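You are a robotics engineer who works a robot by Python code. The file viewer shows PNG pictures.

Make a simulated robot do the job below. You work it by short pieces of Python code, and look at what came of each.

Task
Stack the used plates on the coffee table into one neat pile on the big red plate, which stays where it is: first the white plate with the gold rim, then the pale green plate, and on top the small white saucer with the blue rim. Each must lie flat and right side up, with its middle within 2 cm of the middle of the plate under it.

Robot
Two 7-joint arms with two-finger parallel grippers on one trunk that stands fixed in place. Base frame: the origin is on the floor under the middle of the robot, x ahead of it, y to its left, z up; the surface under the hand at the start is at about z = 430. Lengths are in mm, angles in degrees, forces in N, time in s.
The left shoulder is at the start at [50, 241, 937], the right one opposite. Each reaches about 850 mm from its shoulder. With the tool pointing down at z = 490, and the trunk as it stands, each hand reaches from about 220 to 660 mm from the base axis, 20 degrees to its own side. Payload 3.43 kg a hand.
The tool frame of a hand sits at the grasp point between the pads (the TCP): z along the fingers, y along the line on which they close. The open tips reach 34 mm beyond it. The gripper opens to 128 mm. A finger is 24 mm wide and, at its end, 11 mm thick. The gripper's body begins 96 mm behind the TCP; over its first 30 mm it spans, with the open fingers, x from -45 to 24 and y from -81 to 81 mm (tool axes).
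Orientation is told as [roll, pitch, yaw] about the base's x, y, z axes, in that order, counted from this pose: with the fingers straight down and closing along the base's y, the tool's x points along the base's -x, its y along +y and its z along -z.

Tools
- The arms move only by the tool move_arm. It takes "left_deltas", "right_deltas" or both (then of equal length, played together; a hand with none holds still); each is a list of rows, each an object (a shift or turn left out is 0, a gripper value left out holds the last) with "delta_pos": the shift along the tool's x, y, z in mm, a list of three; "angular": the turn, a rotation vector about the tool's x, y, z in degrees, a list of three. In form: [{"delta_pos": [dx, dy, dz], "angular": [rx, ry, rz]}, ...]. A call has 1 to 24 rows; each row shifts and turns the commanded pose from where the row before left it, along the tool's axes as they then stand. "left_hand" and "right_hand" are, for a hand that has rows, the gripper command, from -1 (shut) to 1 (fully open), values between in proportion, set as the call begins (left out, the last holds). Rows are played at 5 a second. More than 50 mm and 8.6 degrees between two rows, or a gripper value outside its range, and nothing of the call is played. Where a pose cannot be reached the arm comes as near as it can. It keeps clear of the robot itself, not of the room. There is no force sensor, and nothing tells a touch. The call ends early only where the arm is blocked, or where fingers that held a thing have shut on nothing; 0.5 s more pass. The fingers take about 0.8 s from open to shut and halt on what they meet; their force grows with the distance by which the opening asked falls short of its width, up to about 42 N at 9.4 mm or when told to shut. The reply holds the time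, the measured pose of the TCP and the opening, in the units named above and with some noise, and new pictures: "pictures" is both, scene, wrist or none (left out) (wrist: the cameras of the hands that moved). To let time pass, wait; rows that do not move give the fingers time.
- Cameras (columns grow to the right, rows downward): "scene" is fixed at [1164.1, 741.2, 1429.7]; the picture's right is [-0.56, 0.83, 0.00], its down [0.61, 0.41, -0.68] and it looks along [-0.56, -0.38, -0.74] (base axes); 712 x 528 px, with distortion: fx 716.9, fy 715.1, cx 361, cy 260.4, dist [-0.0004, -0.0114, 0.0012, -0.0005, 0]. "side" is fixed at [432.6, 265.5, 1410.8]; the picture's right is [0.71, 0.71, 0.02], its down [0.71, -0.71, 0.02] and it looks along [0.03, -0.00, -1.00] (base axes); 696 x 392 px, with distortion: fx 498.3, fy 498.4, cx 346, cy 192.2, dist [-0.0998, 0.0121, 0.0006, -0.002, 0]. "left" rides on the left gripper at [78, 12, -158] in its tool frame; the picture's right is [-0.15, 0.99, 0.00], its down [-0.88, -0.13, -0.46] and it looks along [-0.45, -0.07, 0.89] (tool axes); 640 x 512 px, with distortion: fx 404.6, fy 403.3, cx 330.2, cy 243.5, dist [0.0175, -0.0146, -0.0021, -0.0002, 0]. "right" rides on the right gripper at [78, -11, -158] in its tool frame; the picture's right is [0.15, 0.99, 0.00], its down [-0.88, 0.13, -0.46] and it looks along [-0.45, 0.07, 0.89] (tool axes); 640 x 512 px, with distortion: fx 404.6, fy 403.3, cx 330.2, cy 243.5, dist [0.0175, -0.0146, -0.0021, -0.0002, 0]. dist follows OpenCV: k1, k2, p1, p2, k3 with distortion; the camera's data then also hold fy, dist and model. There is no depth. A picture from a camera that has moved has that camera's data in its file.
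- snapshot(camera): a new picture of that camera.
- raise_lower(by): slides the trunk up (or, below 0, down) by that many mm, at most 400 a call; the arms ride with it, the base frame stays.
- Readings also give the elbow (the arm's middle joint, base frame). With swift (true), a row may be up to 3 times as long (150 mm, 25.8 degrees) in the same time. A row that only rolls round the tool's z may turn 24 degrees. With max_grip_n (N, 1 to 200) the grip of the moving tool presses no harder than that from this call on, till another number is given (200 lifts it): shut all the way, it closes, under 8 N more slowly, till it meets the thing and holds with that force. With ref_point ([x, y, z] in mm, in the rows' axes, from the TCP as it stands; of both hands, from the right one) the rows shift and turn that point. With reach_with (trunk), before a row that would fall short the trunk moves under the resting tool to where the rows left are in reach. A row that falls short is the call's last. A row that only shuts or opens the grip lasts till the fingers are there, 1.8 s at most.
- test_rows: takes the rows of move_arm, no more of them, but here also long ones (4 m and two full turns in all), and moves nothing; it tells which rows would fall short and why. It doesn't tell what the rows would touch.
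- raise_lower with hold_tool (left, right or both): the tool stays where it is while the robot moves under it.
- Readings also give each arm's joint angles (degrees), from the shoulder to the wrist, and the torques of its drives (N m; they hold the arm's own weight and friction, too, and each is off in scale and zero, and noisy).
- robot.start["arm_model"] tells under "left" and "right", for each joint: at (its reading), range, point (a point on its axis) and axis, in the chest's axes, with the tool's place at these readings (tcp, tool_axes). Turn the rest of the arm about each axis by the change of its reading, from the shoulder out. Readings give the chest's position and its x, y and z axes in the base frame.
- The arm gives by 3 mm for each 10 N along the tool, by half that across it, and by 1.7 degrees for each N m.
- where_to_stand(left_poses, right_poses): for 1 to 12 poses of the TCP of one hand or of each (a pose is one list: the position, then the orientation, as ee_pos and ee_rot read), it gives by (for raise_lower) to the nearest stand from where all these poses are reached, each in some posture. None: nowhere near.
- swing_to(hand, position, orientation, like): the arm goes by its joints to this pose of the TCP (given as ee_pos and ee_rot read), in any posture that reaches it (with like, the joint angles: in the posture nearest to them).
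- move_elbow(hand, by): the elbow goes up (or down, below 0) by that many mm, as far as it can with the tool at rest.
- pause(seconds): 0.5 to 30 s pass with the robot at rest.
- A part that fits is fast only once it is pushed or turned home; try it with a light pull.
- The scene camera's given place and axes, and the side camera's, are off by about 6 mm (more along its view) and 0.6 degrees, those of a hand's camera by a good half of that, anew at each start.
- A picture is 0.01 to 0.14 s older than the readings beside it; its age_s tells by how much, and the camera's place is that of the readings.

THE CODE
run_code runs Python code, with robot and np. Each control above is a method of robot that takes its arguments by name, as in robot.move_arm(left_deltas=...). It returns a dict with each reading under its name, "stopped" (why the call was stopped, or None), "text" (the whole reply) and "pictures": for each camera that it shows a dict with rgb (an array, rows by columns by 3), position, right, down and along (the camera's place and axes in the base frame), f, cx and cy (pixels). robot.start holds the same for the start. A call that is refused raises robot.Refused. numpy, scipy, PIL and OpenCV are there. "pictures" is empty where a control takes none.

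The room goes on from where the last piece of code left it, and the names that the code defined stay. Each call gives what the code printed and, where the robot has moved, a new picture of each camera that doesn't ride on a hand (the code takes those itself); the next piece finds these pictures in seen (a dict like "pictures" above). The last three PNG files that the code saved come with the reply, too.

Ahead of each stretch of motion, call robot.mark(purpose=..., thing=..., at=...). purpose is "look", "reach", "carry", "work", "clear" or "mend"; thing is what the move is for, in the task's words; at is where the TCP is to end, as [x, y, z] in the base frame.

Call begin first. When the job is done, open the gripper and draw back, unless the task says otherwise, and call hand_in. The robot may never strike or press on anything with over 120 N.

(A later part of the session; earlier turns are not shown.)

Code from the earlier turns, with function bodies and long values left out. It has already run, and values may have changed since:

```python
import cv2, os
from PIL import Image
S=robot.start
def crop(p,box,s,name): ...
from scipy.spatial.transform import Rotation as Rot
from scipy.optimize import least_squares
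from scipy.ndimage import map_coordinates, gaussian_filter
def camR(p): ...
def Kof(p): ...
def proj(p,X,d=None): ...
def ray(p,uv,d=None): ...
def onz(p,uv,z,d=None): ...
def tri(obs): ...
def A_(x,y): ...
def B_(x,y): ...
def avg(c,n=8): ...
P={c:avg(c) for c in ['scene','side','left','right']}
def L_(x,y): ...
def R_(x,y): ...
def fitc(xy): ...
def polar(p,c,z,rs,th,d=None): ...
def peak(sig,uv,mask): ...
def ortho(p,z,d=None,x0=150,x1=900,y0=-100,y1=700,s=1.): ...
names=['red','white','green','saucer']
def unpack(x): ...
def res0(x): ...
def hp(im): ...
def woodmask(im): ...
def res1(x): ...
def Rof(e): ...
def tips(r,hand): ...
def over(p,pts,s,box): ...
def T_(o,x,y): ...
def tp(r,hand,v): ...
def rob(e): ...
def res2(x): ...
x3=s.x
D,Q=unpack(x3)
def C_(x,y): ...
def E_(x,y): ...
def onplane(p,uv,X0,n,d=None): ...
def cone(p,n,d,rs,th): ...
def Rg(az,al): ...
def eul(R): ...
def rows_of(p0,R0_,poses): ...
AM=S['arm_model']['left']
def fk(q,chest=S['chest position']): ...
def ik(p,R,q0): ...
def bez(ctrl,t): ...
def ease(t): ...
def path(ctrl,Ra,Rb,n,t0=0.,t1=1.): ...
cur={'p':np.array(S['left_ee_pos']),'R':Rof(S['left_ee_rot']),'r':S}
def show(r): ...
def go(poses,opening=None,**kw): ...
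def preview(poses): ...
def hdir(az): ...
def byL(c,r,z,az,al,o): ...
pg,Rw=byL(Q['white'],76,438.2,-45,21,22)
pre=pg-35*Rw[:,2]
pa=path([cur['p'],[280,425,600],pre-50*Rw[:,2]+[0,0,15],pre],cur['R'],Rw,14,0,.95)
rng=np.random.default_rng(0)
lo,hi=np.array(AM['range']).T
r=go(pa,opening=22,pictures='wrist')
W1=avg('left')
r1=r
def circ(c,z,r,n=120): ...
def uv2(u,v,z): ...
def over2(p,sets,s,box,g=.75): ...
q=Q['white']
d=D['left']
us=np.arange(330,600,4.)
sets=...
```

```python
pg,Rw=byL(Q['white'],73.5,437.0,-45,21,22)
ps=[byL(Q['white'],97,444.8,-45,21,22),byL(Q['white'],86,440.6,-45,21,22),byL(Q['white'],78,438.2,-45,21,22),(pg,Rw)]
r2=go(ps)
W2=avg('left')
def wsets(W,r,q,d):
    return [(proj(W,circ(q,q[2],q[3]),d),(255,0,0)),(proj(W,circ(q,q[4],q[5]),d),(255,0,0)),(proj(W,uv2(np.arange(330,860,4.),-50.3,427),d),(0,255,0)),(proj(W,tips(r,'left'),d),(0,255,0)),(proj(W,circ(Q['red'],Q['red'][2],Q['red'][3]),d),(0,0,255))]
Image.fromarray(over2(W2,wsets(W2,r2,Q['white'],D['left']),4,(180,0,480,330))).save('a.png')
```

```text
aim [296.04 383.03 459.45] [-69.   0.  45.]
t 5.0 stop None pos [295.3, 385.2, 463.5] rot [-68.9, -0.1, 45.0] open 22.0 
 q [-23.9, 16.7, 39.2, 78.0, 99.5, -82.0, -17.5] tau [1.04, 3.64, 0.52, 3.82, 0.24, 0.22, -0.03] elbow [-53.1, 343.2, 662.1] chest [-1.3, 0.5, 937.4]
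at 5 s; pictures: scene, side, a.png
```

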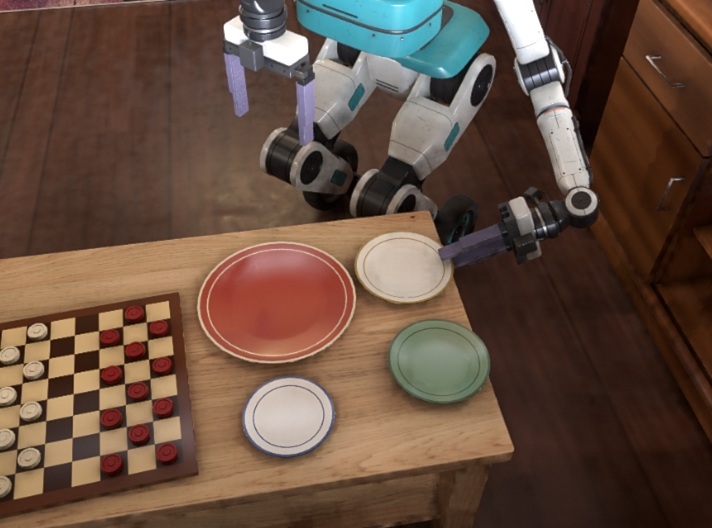

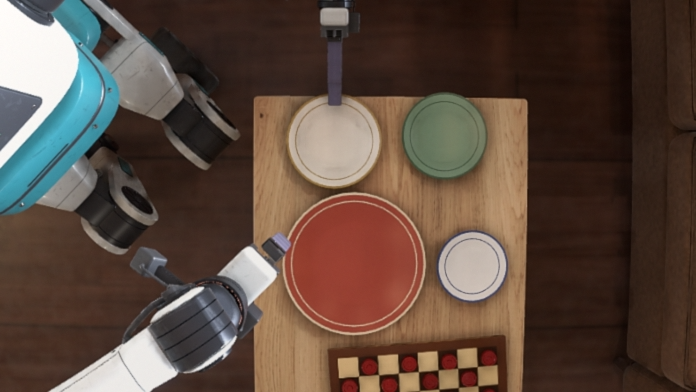

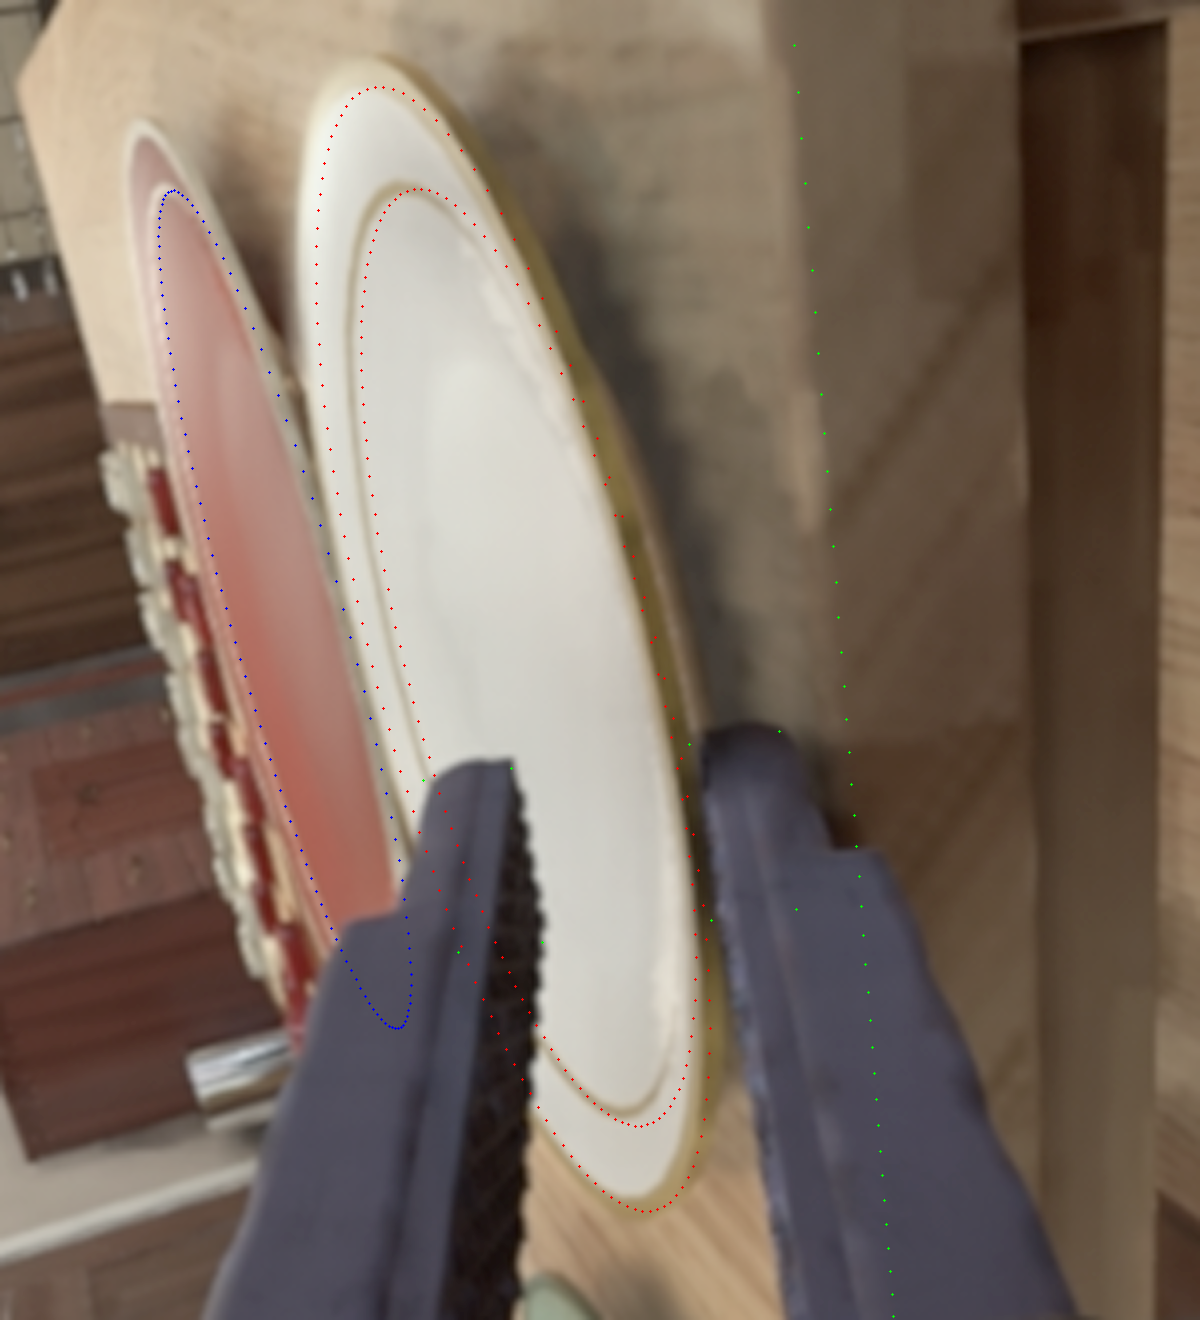

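```python
r=robot.snapshot(camera='left'); print(r['text']); 
def camtool(p):
    # tool pose from the hand camera's given place
    Rc=camR(p); R=Rc.T@camR(P['left'])@Rof(S['left_ee_rot']); off=Rof(S['left_ee_rot']).T@(P['left']['position']-np.array(S['left_ee_pos']))
    return p['position']-R@off,R
for W in (W1,W2,r['pictures']['left']):
    a,b=camtool(W); print(a,eul(b))
print(Rof(S['left_ee_rot']).T@(P['left']['position']-np.array(S['left_ee_pos'])))
for rr in (S,r1,r2): print(fk(rr['left_joint angles'],rr['chest position'])[0],rr['left_ee_pos'])
```

```text
taken
[272.33 404.25 473.17] [-69.22  -0.06  44.92]
[295.66 382.55 461.54] [-68.93  -0.03  44.94]
[295.66 382.55 461.54] [-68.93  -0.03  44.94]
[  75.6   10.4 -160.5]
[336.66 416.04 670.47] [336.4, 416.1, 668.9]
[271.9  408.07 475.32] [271.0, 407.3, 473.4]
[294.37 385.8  463.63] [295.3, 385.2, 463.5]
at 5 s; pictures: none, as the robot has not moved
```

```python
def ringpts(W,X,d,sgn,mask,w=6,mode='line'):
    uv=proj(W,X,d); t=np.roll(uv,-1,0)-np.roll(uv,1,0); n=np.c_[t[:,1],-t[:,0]]; n/=np.linalg.norm(n,axis=1)[:,None]
    n*=np.sign(((uv-uv.mean(0))*n).sum(1))[:,None]
    ss=np.arange(-w,w+.01,.1); out=[];idx=[]; g=W['img'].mean(-1) if sgn>0 else W['img'][...,2]*.5+W['img'].mean(-1)*.5
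    for k,(a,b) in enumerate(zip(uv,n)):
        pts=a+ss[:,None]*b; pi=pts.round().astype(int)
        if (pi<0).any() or (pi[:,0]>=mask.shape[1]).any() or (pi[:,1]>=mask.shape[0]).any() or not mask[pi[:,1],pi[:,0]].all(): continue
        v=map_coordinates(g,[pts[:,1],pts[:,0]],order=3)*sgn; v=v-gaussian_filter(v,20,mode='nearest')
        i=v.argmax()
        if 5<i<len(ss)-5 and v[i]>4: out.append(pts[i]); idx.append(k)
    return np.array(out)
def dcurve(pts,uv):
    a=uv; b=np.roll(uv,-1,0); m=(a+b)/2
    i=((pts[:,None]-m[None])**2).sum(-1).argmin(1); t=(b-a)[i]; t/=np.linalg.norm(t,axis=1)[:,None]; e=pts-a[i]
    return e[:,0]*t[:,1]-e[:,1]*t[:,0]
def F1(x,y): return (200+(x+.5)/5-.5,(y+.5)/5-.5)
def F2(x,y): return (180+(x+.5)/4-.5,(y+.5)/4-.5)
man={1:dict(ring=[F1(*a) for a in [(428,232),(369,370),(380,640),(440,900),(668,1273),(600,1215),(716,1225),(480,262)]],red=[F1(*a) for a in [(148,234),(128,300)]],edge=[F1(*a) for a in [(897,700),(908,850)]]),
     2:dict(ring=[F2(*a) for a in [(405,186),(351,320),(372,560),(415,735),(628,1113),(560,1063),(665,1070),(450,208)]],red=[F2(*a) for a in [(168,186),(152,240)]],edge=[F2(*a) for a in [(820,500),(838,700)]])}
CP={}
for k,W in [(1,W1),(2,W2)]:
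    qw,qr=Q['white'],Q['red']; Xw=circ(qw,qw[2],qw[3],360); Xr=circ(qr,qr[2],qr[3],360); m=man[k]
    pw=np.array(m['ring']); pr=np.array(m['red'])
    def f(d): return np.r_[rob(dcurve(pw,proj(W,Xw,d))/.5),rob(dcurve(pr,proj(W,Xr,d))/.5),(d-np.r_[0,0,0,D['left'][3:]])/[3,3,3,.15,.15,.15]]
    d=least_squares(f,D['left']).x
    mask=np.ones((512,640),np.uint8); mask[185:,:318]=0; mask[60:235,315:]=0
    pw=ringpts(W,Xw[::3],d,-1,mask,3.5); s=least_squares(f,d); d=s.x; print(k,d,len(pw),np.std(s.fun[:len(pw)])*.5,s.fun[len(pw):len(pw)+2]*.5)
    c=W['position']+camR(W).T@d[:3]; CP[k]=d; print(' cam',c,' edge',onplane(W,m['edge'],uv2(np.array([500.]),-50.3,427)[0],hdir(-45),d))
    # pad tip corners lie in the plane x=+11.3 of the tool
    for nm,px in [('lower',(354.8,183.6)),('upper',(307.3,189.3))]:
        X=onplane(W,[px],np.r_[qw[:2],0]+Rw[:,0]*11.3,Rw[:,0],d)[0]; cc,v=ray(W,[px],d); X2=cc+v[0]*(192/(v[0]@Rw[:,2]))
        print('  ',nm,'r',-(X-np.r_[qw[:2],0])@hdir(-45),'z',X[2],'| by depth r',-(X2-np.r_[qw[:2],0])@hdir(-45),'z',X2[2],'lat',(X2-np.r_[qw[:2],0])@Rw[:,0])
sc=avg('scene'); sd=avg('side')
Image.fromarray(np.hstack([over2(sc,[(proj(sc,tips(r2,'left'),D['scene']),(0,255,0))],10,(420,225,490,295)),over2(sd,[(proj(sd,tips(r2,'left'),D['side']),(0,255,0))],10,(300,65,370,135))])).save('a.png')
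```

```text
1 [ 0.53  0.8  -0.54 -0.02 -0.21  0.09] 68 0.08805581529551529 [-0.19  0.  ]
 cam [109.91 460.76 520.18]  edge [[286.91 358.05 424.5 ]
 [298.67 369.8  424.8 ]]
   lower r 110.93095340520509 z 449.7076365882908 | by depth r 109.48746475435104 z 449.1327316973282 lat 10.76683523347815
   upper r 101.16673582751851 z 471.3764990457222 | by depth r 100.96874810613818 z 471.32474728281267 lat 11.23069593315361
2 [ 0.33 -0.06 -0.59  0.03 -0.2   0.12] 66 0.08028192396770936 [-0.47  0.09]
 cam [133.09 438.03 509.33]  edge [[277.03 348.16 424.98]
 [293.49 364.62 424.74]]
   lower r 80.16334614954106 z 438.5345911314974 | by depth r 77.36401025095232 z 437.40373578108654 lat 10.261233244424064
   upper r 70.4500813812435 z 460.02070028442927 | by depth r 68.84629590455596 z 459.5931402810692 lat 10.736126244988291
at 5 s; pictures: a.png
```

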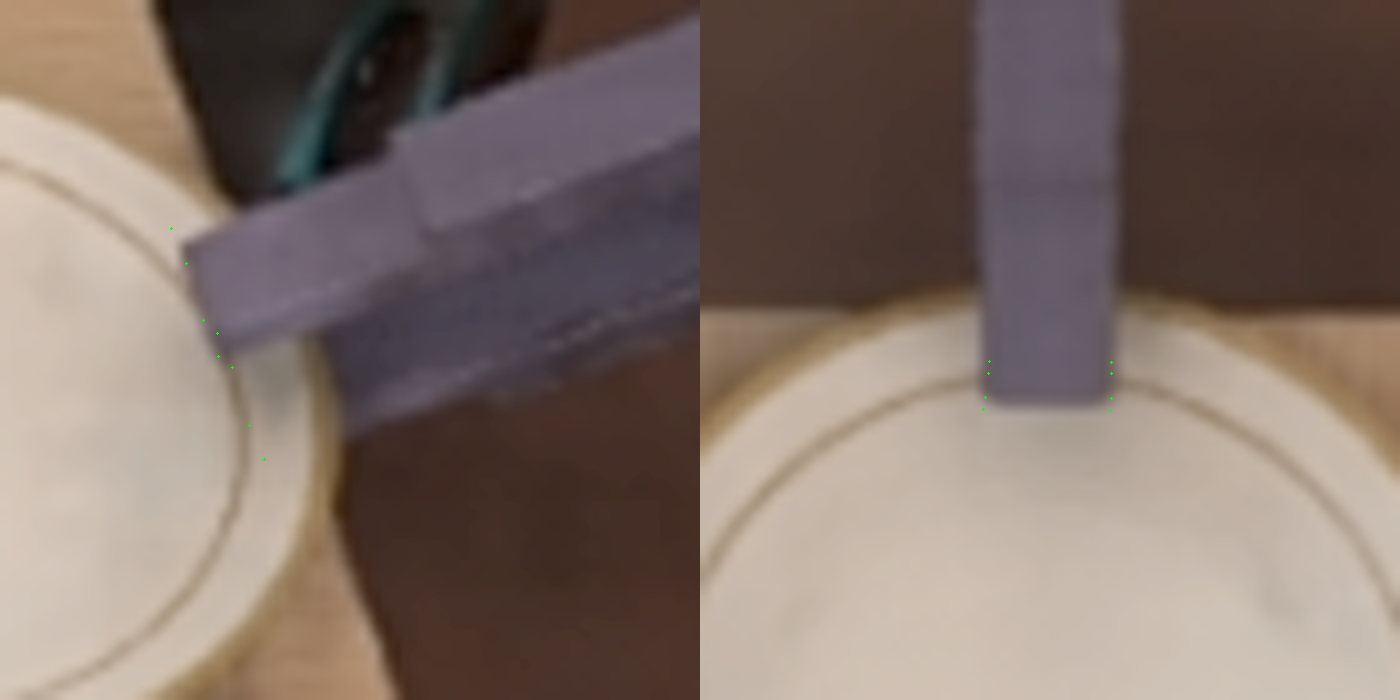

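```python
r3=go([(cur['p'],cur['R'])],opening=0)
W3=avg('left',4)
if 0.3<r3['left_opening']<9:
    robot.mark(purpose='carry',thing='white plate with the gold rim',at=[494.,242.,469.])
    p0=cur['p'].copy()
    r4=go([(p0+[0,0,4],Rw),(p0+[1,-1,14],Rw),(p0+[3,-2,28],Rw),(p0+[7,-5,40],Rw)])
W4=avg('left',4)
Image.fromarray(np.hstack([over2(W3,[],3,(180,0,460,330)),over2(W4,[],3,(180,0,460,330))])).save('a.png')
```

```text
aim [296.04 383.03 459.45] [-69.   0.  45.]
t 5.7 stop None pos [297.7, 381.7, 460.9] rot [-69.0, 0.0, 44.9] open 3.0 
 q [-23.7, 16.5, 38.9, 77.9, 99.3, -81.8, -17.7] tau [0.06, 6.68, 2.71, 4.85, 1.2, -0.19, 0.09] elbow [-54.4, 338.3, 660.4] chest [-1.0, 0.7, 937.3]
aim [303.04 378.03 499.45] [-69.   0.  45.]
t 6.9 stop None pos [304.0, 378.0, 500.2] rot [-68.8, 0.1, 45.0] open 2.7 
 q [-26.4, 16.2, 40.0, 87.8, 99.3, -81.0, -9.6] tau [0.84, 5.52, 3.26, 5.29, 1.89, -0.39, -0.02] elbow [-68.1, 341.9, 666.3] chest [-0.9, 0.8, 937.4]
at 7 s; pictures: scene, side, a.png
```

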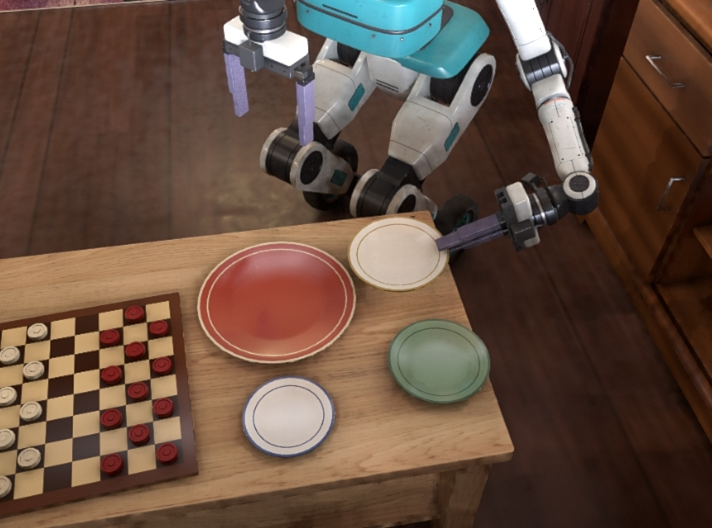

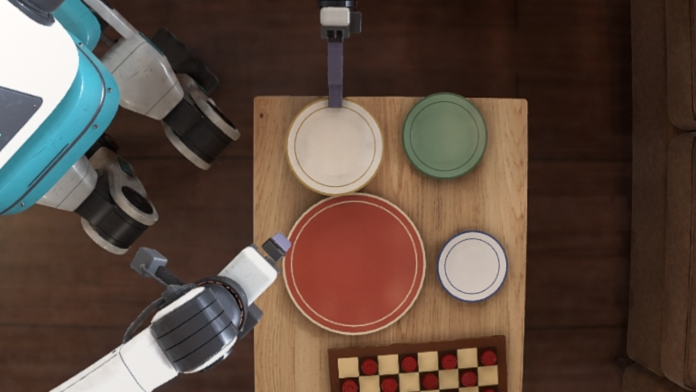

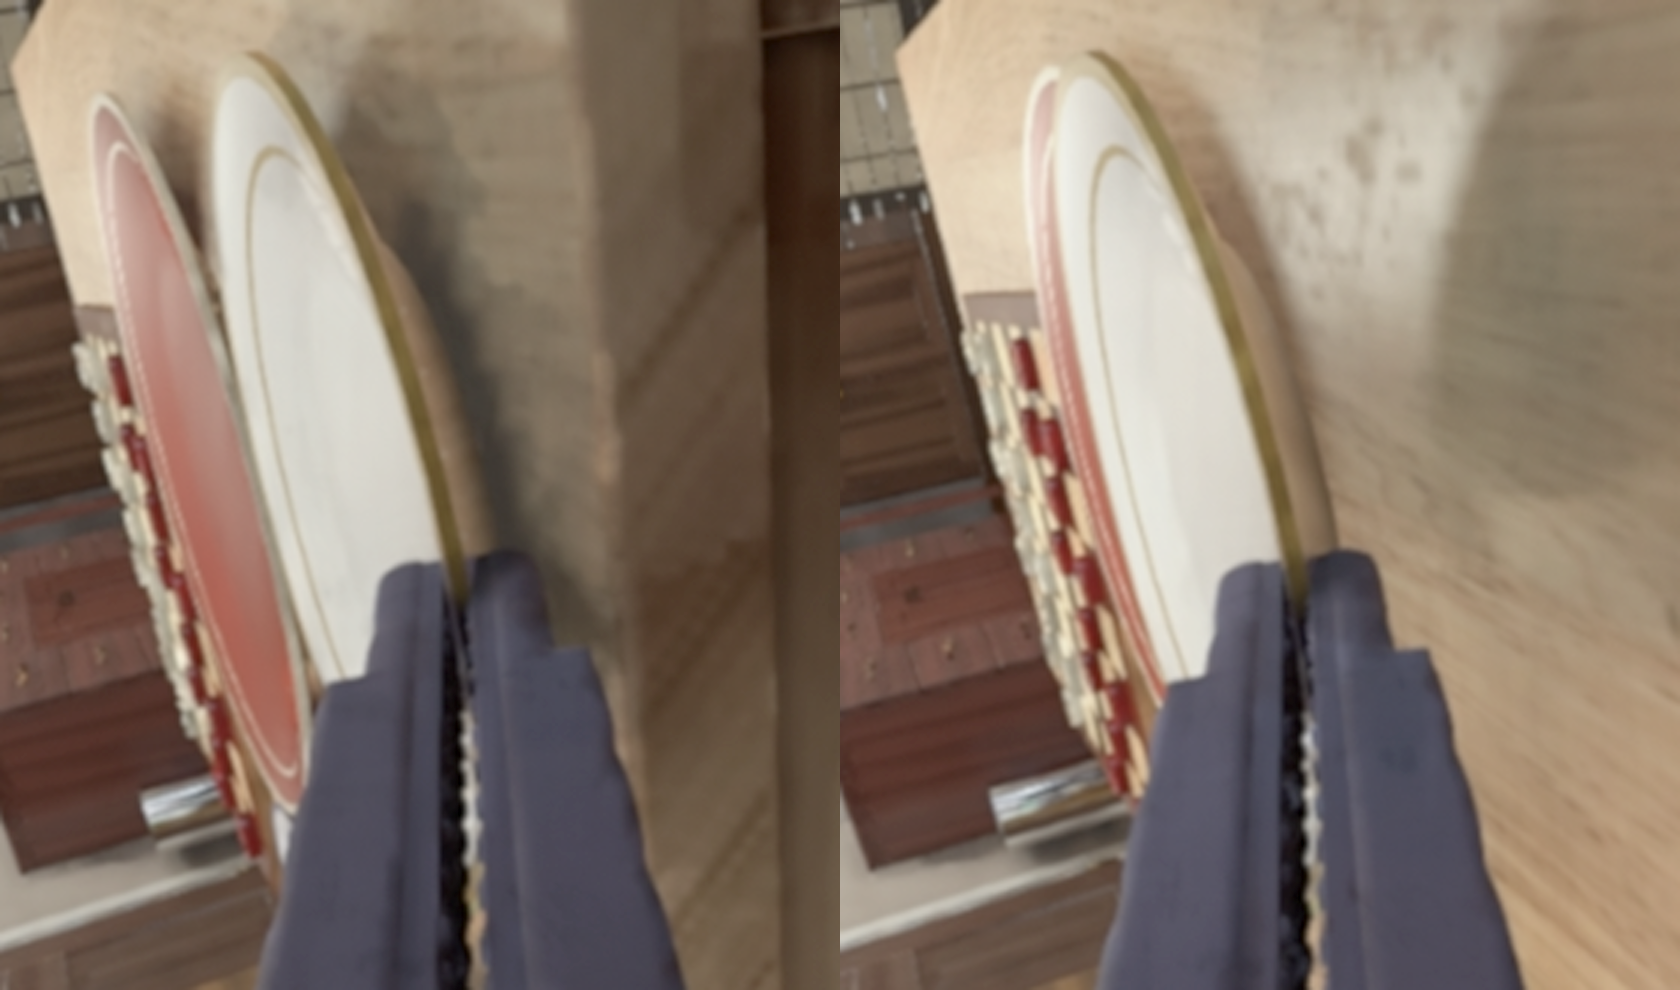

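```python
ZT=x3[48]
def ring3(n,x,k=120,band=False):
    q=Q[n]; z,r=(q[4],q[5]) if band else (q[2],q[3])
    return circ([0,0],z-ZT,r,k)@Rot.from_rotvec([x[3],x[4],0],degrees=True).as_matrix().T+x[:3]
def fitplate(n,x0,pics,ws=(3.5,2.5,2)):
    x=np.array(x0,float)
    for w in ws:
        obs=[(p,d,ringpts(p,ring3(n,x),d,1 if n=='red' else -1,np.ones(p['rgb'].shape[:2],np.uint8),w)) for p,d in pics]
        s=least_squares(lambda y:np.concatenate([dcurve(o,proj(p,ring3(n,y,240),d)) for p,d,o in obs if len(o)]),x,loss='cauchy',f_scale=.3); x=s.x
    print(n,'base centre',x[:3],'height',round(x[2]-ZT,1),'tilt',x[3:],'n',[len(o[2]) for o in obs],'med',np.median(abs(s.fun)).round(2),'inl',(abs(s.fun)<.4).mean().round(2),'off red',x[:2]-Q['red'][:2])
    return x
def fixed(): return [(avg('scene',4),D['scene']),(avg('side',4),D['side'])]
def view(pics,fits,name='a.png',half=95):
    ims=[]
    for p,d in pics:
        m=proj(p,fits[0][1][:3],d)[0].astype(int); m=np.clip(m,half,np.array(p['rgb'].shape[1::-1])-half)
        ims.append(over2(p,[(proj(p,ring3(n,x,40),d),(0,255,0)) for n,x in fits],4,(m[0]-half,m[1]-half,m[0]+half,m[1]+half),1))
    Image.fromarray(np.hstack(ims)).save(name)
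pics=fixed()
xw=fitplate('white',[Q['white'][0]+8,Q['white'][1]-6,ZT+43,2.5,2.5],pics); view(pics,[('white',xw)])
```

```text
white base centre [378.32 303.7  467.81] height 40.8 tilt [1.65 2.32] n [120, 120] med 0.1 inl 0.97 off red [-187.58  133.58]
at 7 s; pictures: a.png
```

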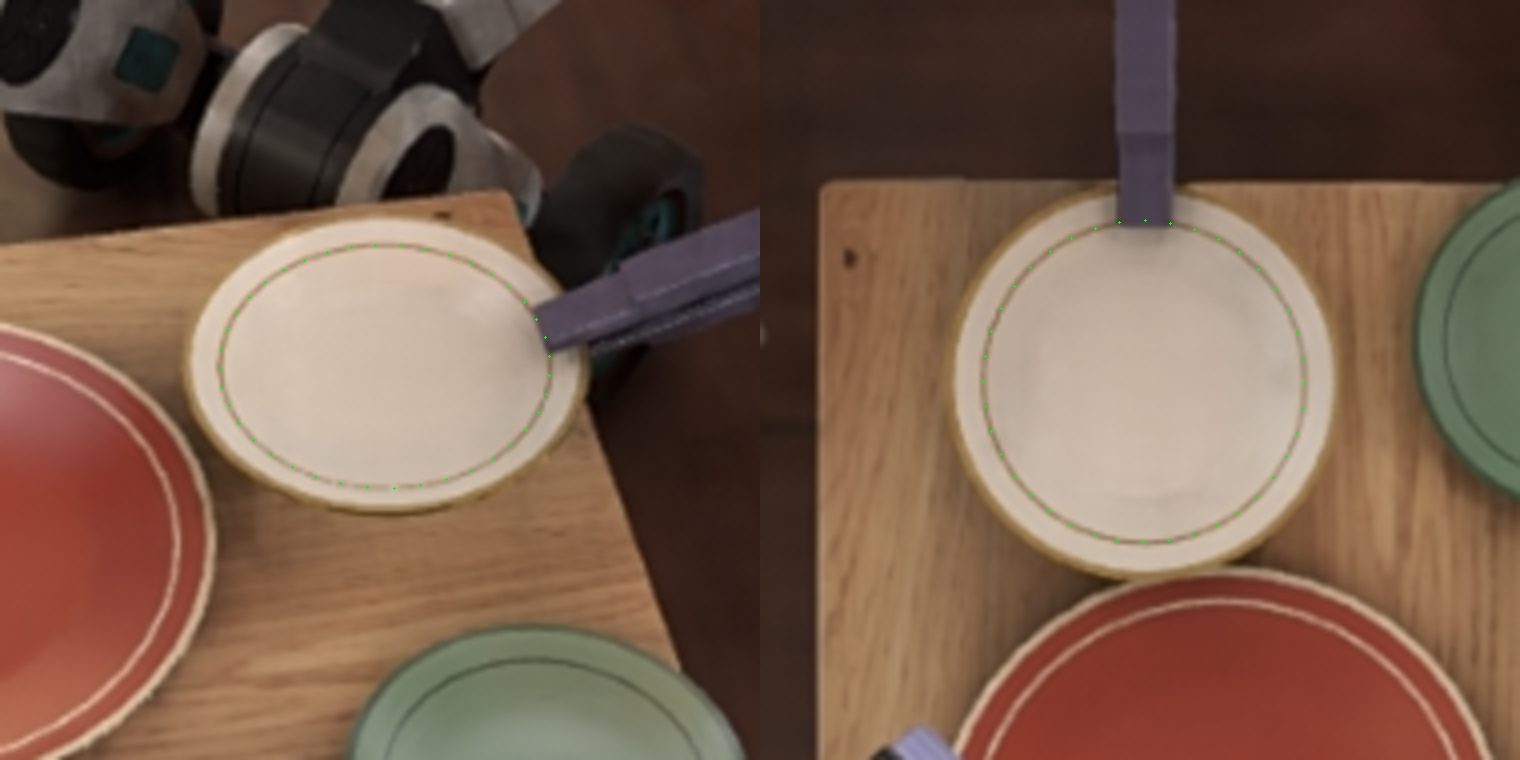

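```python
def held(x):
    return cur['R'].T@(x[:3]-cur['p']), cur['R'].T@Rot.from_rotvec([x[3],x[4],0],degrees=True).apply([0,0,1])
def placepose(h,R,c,floor,rf):
    n=R@h[1]; tilt=np.arccos(n[2]); print('tilt at placing',np.degrees(tilt),n)
    return np.array([c[0],c[1],ZT+floor+rf*np.sin(tilt)])-R@h[0]
hw=held(xw); Rp=Rg(-45,22)
pp=placepose(hw,Rp,Q['red'][:2]+1.5*hdir(-45)[:2],9.2,54); print(pp)
p0=cur['p'].copy()
ps=path([p0,p0+[60,-43,14],pp+[-12,9,52],pp],cur['R'],Rp,11)
print(robot.test_rows(left_deltas=rows_of(cur['p'],cur['R'],ps))['text'])
robot.mark(purpose='carry',thing='white plate with the gold rim',at=[float(v) for v in pp])
r5=go(ps)
def predict(h):
    n=cur['R']@h[1]; return np.r_[cur['p']+cur['R']@h[0],np.degrees(-n[1]),np.degrees(n[0])]
pics=fixed(); print(predict(hw)); xw=fitplate('white',predict(hw),pics); xr=fitplate('red',[*Q['red'][:2],ZT,0,0],pics); view(pics,[('white',xw),('red',xr)])
W5=avg('left',4); Image.fromarray(over2(W5,[],3,(180,0,460,330))).save('b.png')
```

```text
tilt at placing 3.841898920027559 [ 0.05 -0.04  1.  ]
[492.09 242.99 473.32]
every row is in reach
aim [492.09 242.99 473.32] [-68.   0.  45.]
t 9.7 stop None pos [492.4, 242.4, 473.5] rot [-67.9, 0.3, 44.9] open 2.7 
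 q [-1.2, 9.6, 17.2, 78.5, 79.7, -62.3, 0.7] tau [6.72, 3.41, 1.24, 6.91, 1.56, 0.11, 0.05] elbow [61.2, 302.0, 632.9] chest [-0.9, 0.7, 937.4]
[566.97 169.06 439.83   2.36   3.03]
white base centre [567.58 168.64 439.44] height 12.4 tilt [2.03 2.99] n [120, 117] med 0.1 inl 0.97 off red [ 1.68 -1.48]
red base centre [565.91 170.14 427.02] height 0.0 tilt [-0.03 -0.01] n [113, 116] med 0.1 inl 1.0 off red [0.01 0.02]
at 10 s; pictures: scene, side, a.png, b.png
```

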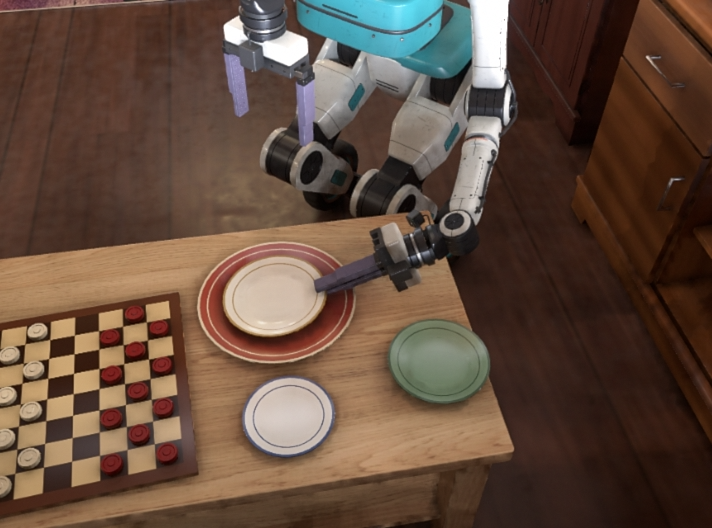

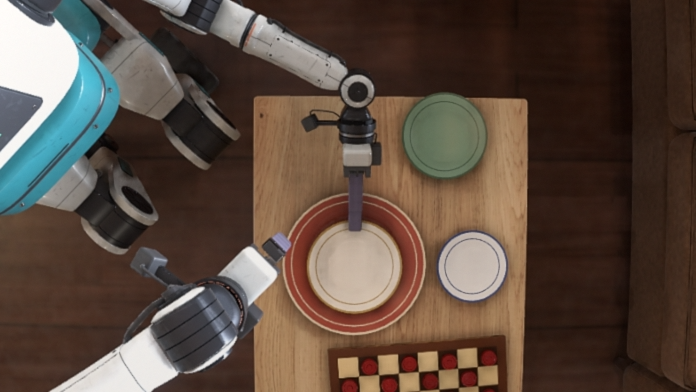

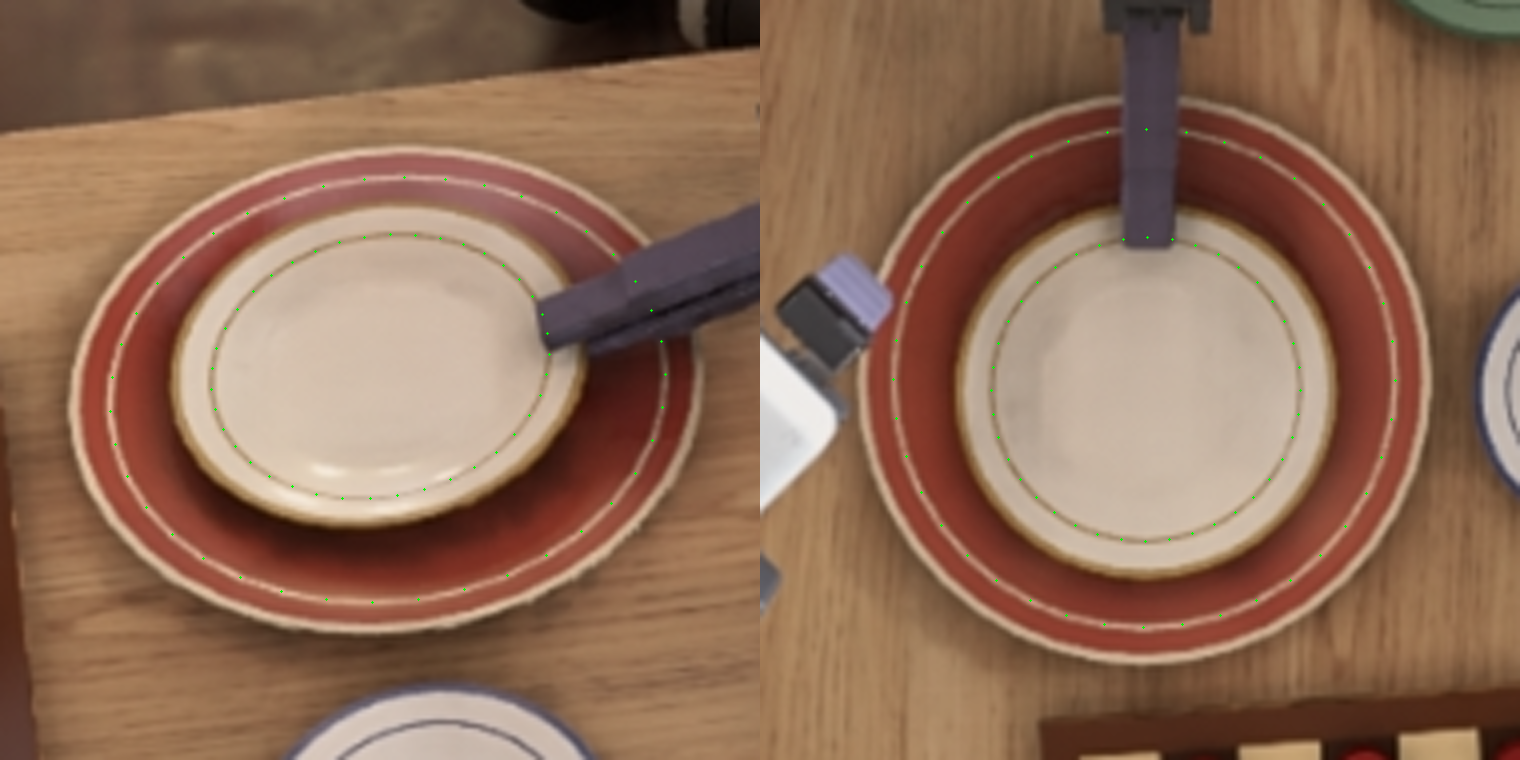

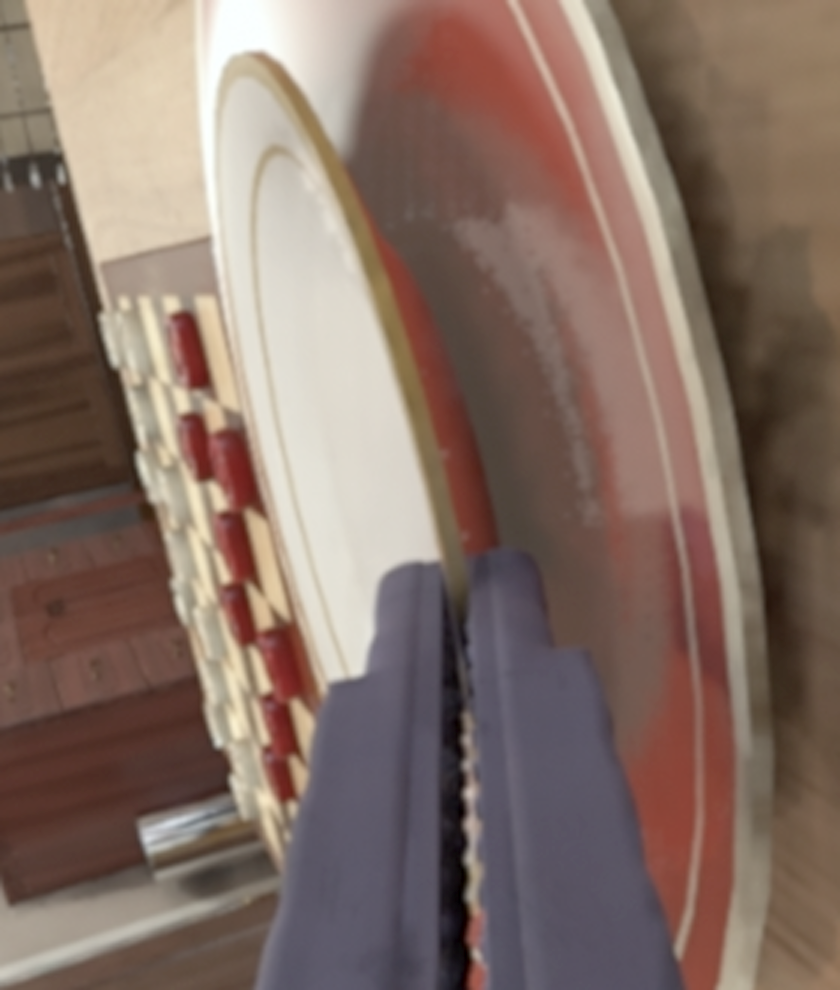

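```python
back=cur['p']-45*cur['R'][:,2]
robot.mark(purpose='clear',thing='white plate with the gold rim',at=[float(v) for v in back])
r6=go([(cur['p'],cur['R'])],opening=25)
pics=fixed(); xw=fitplate('white',[xw[0],xw[1],ZT+9,0,0],pics); xr=fitplate('red',[*Q['red'][:2],ZT,0,0],pics); view(pics,[('white',xw),('red',xr)])
W6=avg('left',4); Image.fromarray(over2(W6,[],3,(180,0,460,330))).save('b.png')
```

```text
aim [492.09 242.99 473.32] [-68.   0.  45.]
t 10.4 stop None pos [492.7, 242.6, 474.2] rot [-67.9, 0.3, 44.9] open 24.6 
 q [-1.1, 9.7, 17.2, 78.5, 79.8, -62.4, 0.7] tau [5.68, 3.77, 1.31, 4.9, 1.01, -0.04, -0.03] elbow [61.2, 302.0, 632.9] chest [-1.0, 0.7, 937.4]
white base centre [566.81 168.37 434.96] height 7.9 tilt [-0.09  0.05] n [116, 114] med 0.09 inl 0.98 off red [ 0.9  -1.75]
red base centre [565.91 170.14 427.01] height -0.0 tilt [-0.02 -0.01] n [110, 116] med 0.1 inl 1.0 off red [0.01 0.02]
at 10 s; pictures: scene, side, a.png, b.png
```

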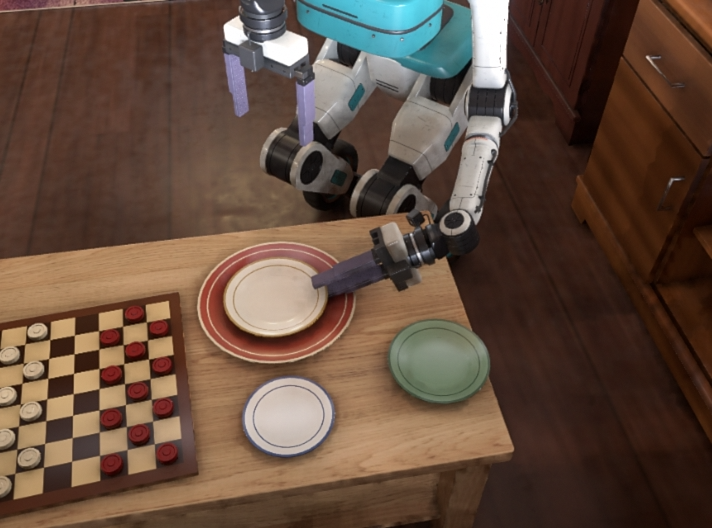

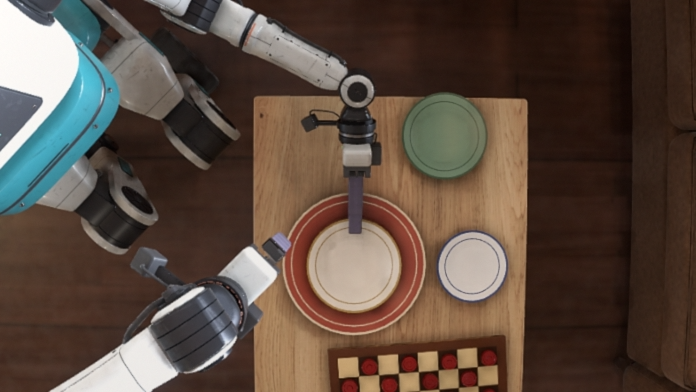

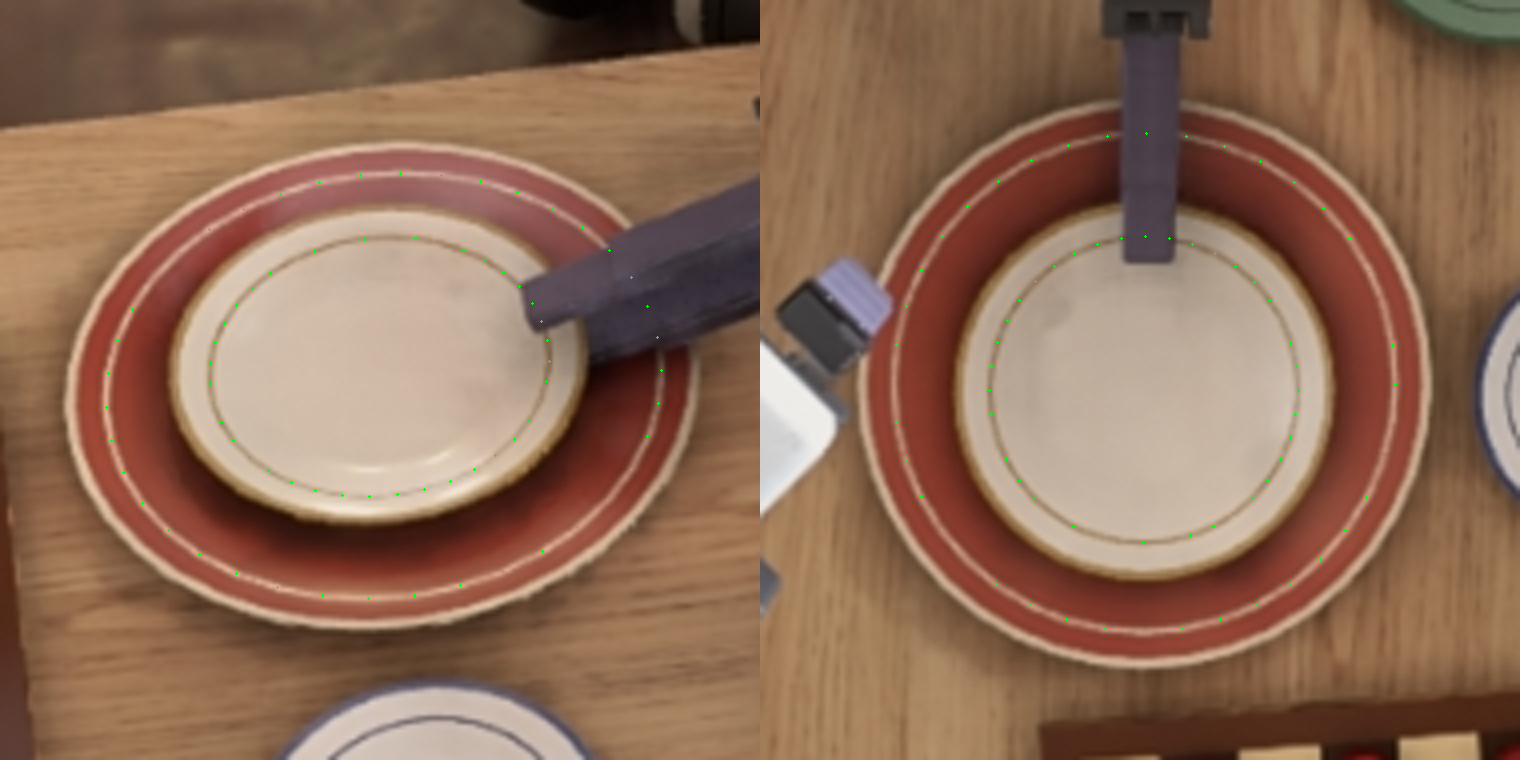

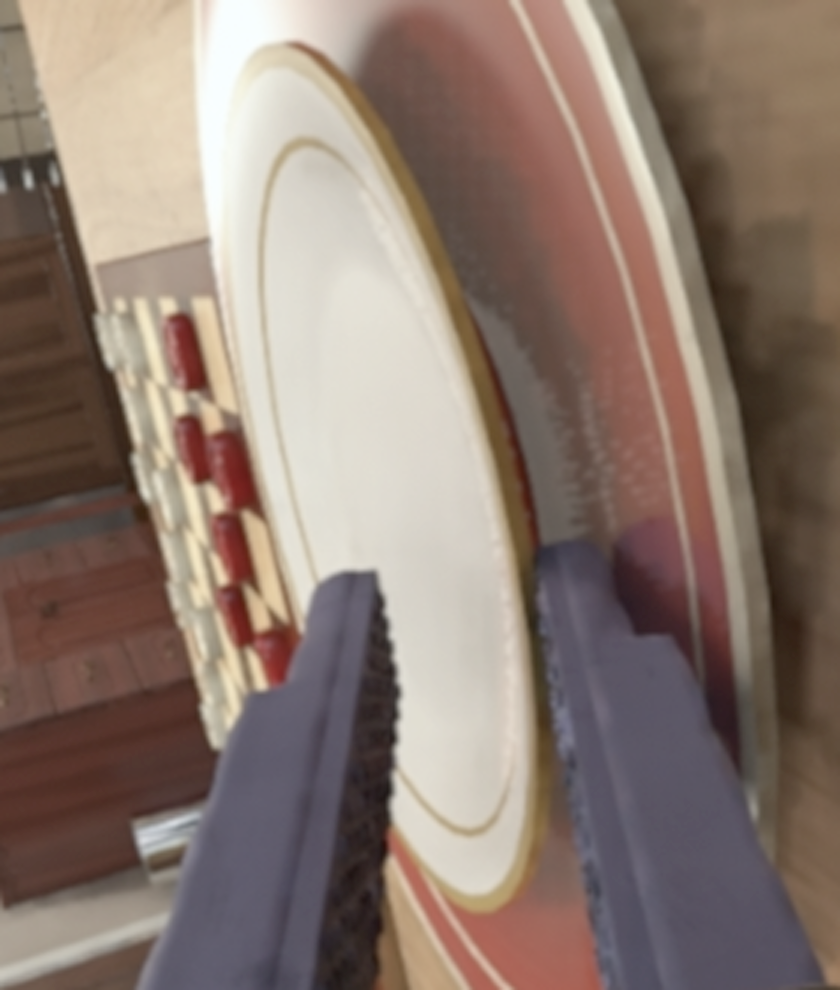

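```python
def handpts(o):
    pts=[]
    for sy in(-1,1):
        for x in(-12,0,12):
            for z in np.arange(34,-96,-5.): pts.append([x,sy*(o/2+(11 if z>-10 else 17)),z])
        for x in(-26,0,24):
            for z in(-96,-120,-145): pts.append([x,sy*66,z])
    pts+=[[-45,20,-96],[95,30,-158],[0,45,-236]]
    return np.array(pts,float)
def surf(X,plates):
    u=(X[:,0]+X[:,1])/2**.5; v=(X[:,0]-X[:,1])/2**.5
    h=np.where((u>320)&(u<872)&(v>-51),ZT,0.)
    for n,x in plates:
        q=Q[n]; r=np.linalg.norm(X[:,:2]-x[:2],axis=1); top=np.maximum(8,q[4]-ZT+(r-q[5])*(q[4]-q[2])/(q[5]-q[3]))+x[2]
        h=np.where(r<q[5]+3,np.maximum(h,top),h)
    return h
def clear(poses,o,plates):
    out=[]
    for p,R in poses:
        X=p+handpts(o)@R.T-[0,0,1.6]; out.append((X[:,2]-surf(X,plates)).min())
    print('clearance',np.round(out,1))
PL={n:np.array([*Q[n][:2],ZT,0,0]) for n in names}; PL['white']=xw
pgg,Rgr=byL(Q['green'],68,438.8,-30,22,24.6); preg=pgg-32*Rgr[:,2]-[0,0,1]
p0=cur['p'].copy(); b=-Rg(-45,18)[:,2]
out1=[(p0+7*b,cur['R']),(p0+22*b,cur['R'])]
p1=out1[-1][0]
ps=path([p1,p1+110*b+[0,0,5],preg-75*hdir(-30)+[-15,-30,25],preg],cur['R'],Rgr,11)
clear(out1+ps,25,PL.items()); preview(out1+ps)
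```

```text
clearance [-16.    4.2   6.   27.8  33.2  36.9  38.7  38.4  36.   74.9 451.3 442.9  54.4]
[487. 248. 475.] [ -2.  10.  18.  79.  80. -63.   0.] 0.0 elb [ 58. 302. 633.] wr [333. 402. 564.] 7.0 0.0
[477. 258. 480.] [ -4.  11.  19.  81.  81. -64.   1.] 0.0 elb [ 49. 307. 634.] wr [323. 413. 569.] 15.0 0.0
[467. 269. 485.] [ -6.  11.  20.  83.  82. -65.   1.] 0.0 elb [ 38. 310. 635.] wr [311. 421. 573.] 15.5 0.7
[453. 287. 491.] [ -8.  12.  23.  85.  84. -66.   2.] 0.0 elb [ 24. 315. 637.] wr [293. 437. 579.] 24.2 1.1
[436. 312. 496.] [-11.  13.  26.  87.  86. -67.   2.] 0.0 elb [ 10. 323. 640.] wr [273. 458. 585.] 31.0 1.4
[418. 343. 500.] [-13.  15.  30.  87.  89. -69.   1.] 0.0 elb [ -2. 332. 645.] wr [251. 484. 588.] 35.8 1.6
[401. 378. 502.] [-15.  17.  34.  85.  92. -71.  -1.] 0.0 elb [-10. 343. 650.] wr [230. 514. 590.] 38.7 1.8
[387. 415. 502.] [-15.  19.  37.  81.  95. -73.  -3.] 0.0 elb [-13. 356. 655.] wr [211. 546. 590.] 39.7 1.8
[376. 452. 499.] [-15.  22.  40.  75.  97. -75.  -6.] 0.0 elb [ -9. 371. 661.] wr [197. 577. 588.] 38.7 1.8
[371. 487. 494.] [-13.  25.  42.  68.  98. -77.  -9.] 0.0 elb [  1. 387. 667.] wr [188. 607. 583.] 35.8 1.6
[375. 517. 487.] [ -9.  29.  42.  59.  99. -78. -12.] 0.0 elb [ 20. 404. 674.] wr [189. 632. 576.] 30.8 1.4
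[390. 533. 479.] [ -4.  31.  41.  51.  99. -78. -15.] 0.0 elb [ 44. 415. 680.] wr [202. 645. 567.] 23.5 1.1
[405. 534. 474.] [ -1.  32.  40.  47.  98. -77. -16.] 0.0 elb [ 58. 417. 681.] wr [215. 644. 562.] 15.4 0.7
every row is in reach
at 10 s; pictures: scene, side
```

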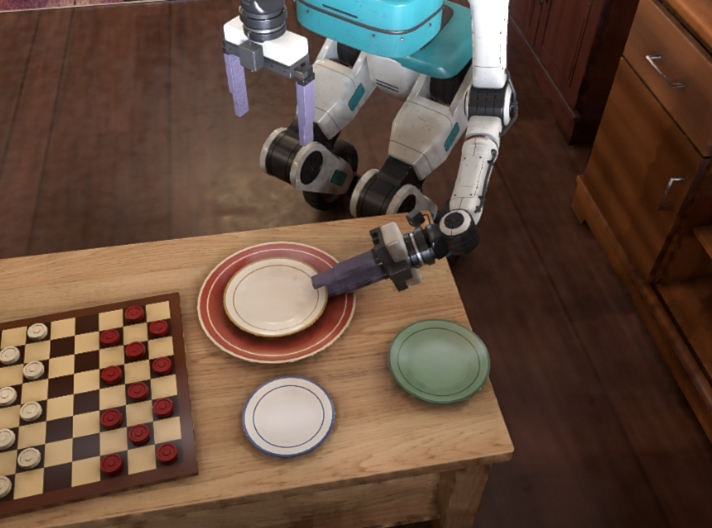

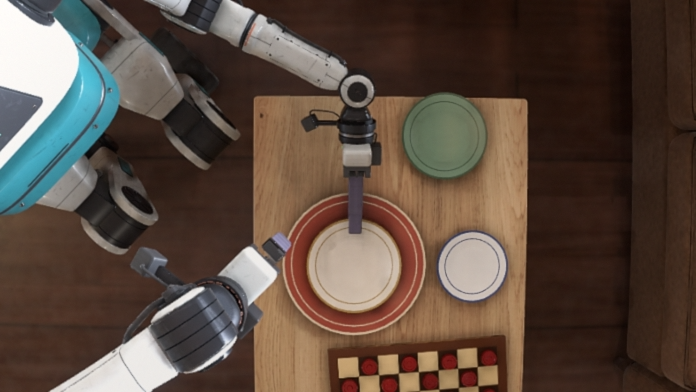

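```python
r7=go([(p0+7*b,cur['R']),(p0+22*b,cur['R']),(back,cur['R'])])
robot.mark(purpose='reach',thing='pale green plate',at=[float(v) for v in pgg])
p1=cur['p'].copy()
ps=path([p1,p1+90*b+[0,0,5],preg-75*hdir(-30)+[-15,-30,25],preg],cur['R'],Rgr,10)
clear(ps,25,PL.items())
r8=go(ps)
pics=fixed(); PL['white']=fitplate('white',xw,pics); PL['green']=fitplate('green',PL['green'],pics)
W8=avg('left'); dl=(CP[1]+CP[2])/2
Image.fromarray(over2(W8,wsets(W8,r8,Q['green'],dl),4,(180,0,480,330))).save('a.png')
```

```text
aim [462.58 272.5  490.17] [-68.   0.  45.]
t 11.5 stop None pos [465.3, 272.6, 491.9] rot [-67.8, 0.1, 45.1] open 24.6 
 q [-6.0, 12.4, 20.5, 84.5, 82.4, -65.6, 2.8] tau [5.47, 3.76, 1.59, 5.27, 1.07, -0.01, -0.03] elbow [35.5, 315.5, 637.5] chest [-0.9, 0.7, 937.4]
clearance [ 11.8  37.5  41.4  42.9  42.2  39.   77.1 452.6 443.4  54.4]
aim [404.57 534.47 473.93] [-68.   0.  60.]
t 14.1 stop None pos [405.0, 533.9, 474.9] rot [-67.9, -0.1, 60.0] open 24.6 
 q [-1.8, 32.0, 39.5, 48.2, 98.0, -76.7, -15.9] tau [3.37, 10.8, 2.82, 4.91, 0.93, -0.15, 0.05] elbow [60.4, 417.0, 682.0] chest [-1.0, 0.7, 937.4]
white base centre [566.82 168.37 434.98] height 8.0 tilt [-0.07  0.08] n [120, 120] med 0.1 inl 1.0 off red [ 0.91 -1.75]
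green base centre [512.5  472.19 427.09] height 0.1 tilt [-0.04 -0.02] n [120, 120] med 0.1 inl 1.0 off red [-53.41 302.07]
at 14 s; pictures: scene, side, a.png
```

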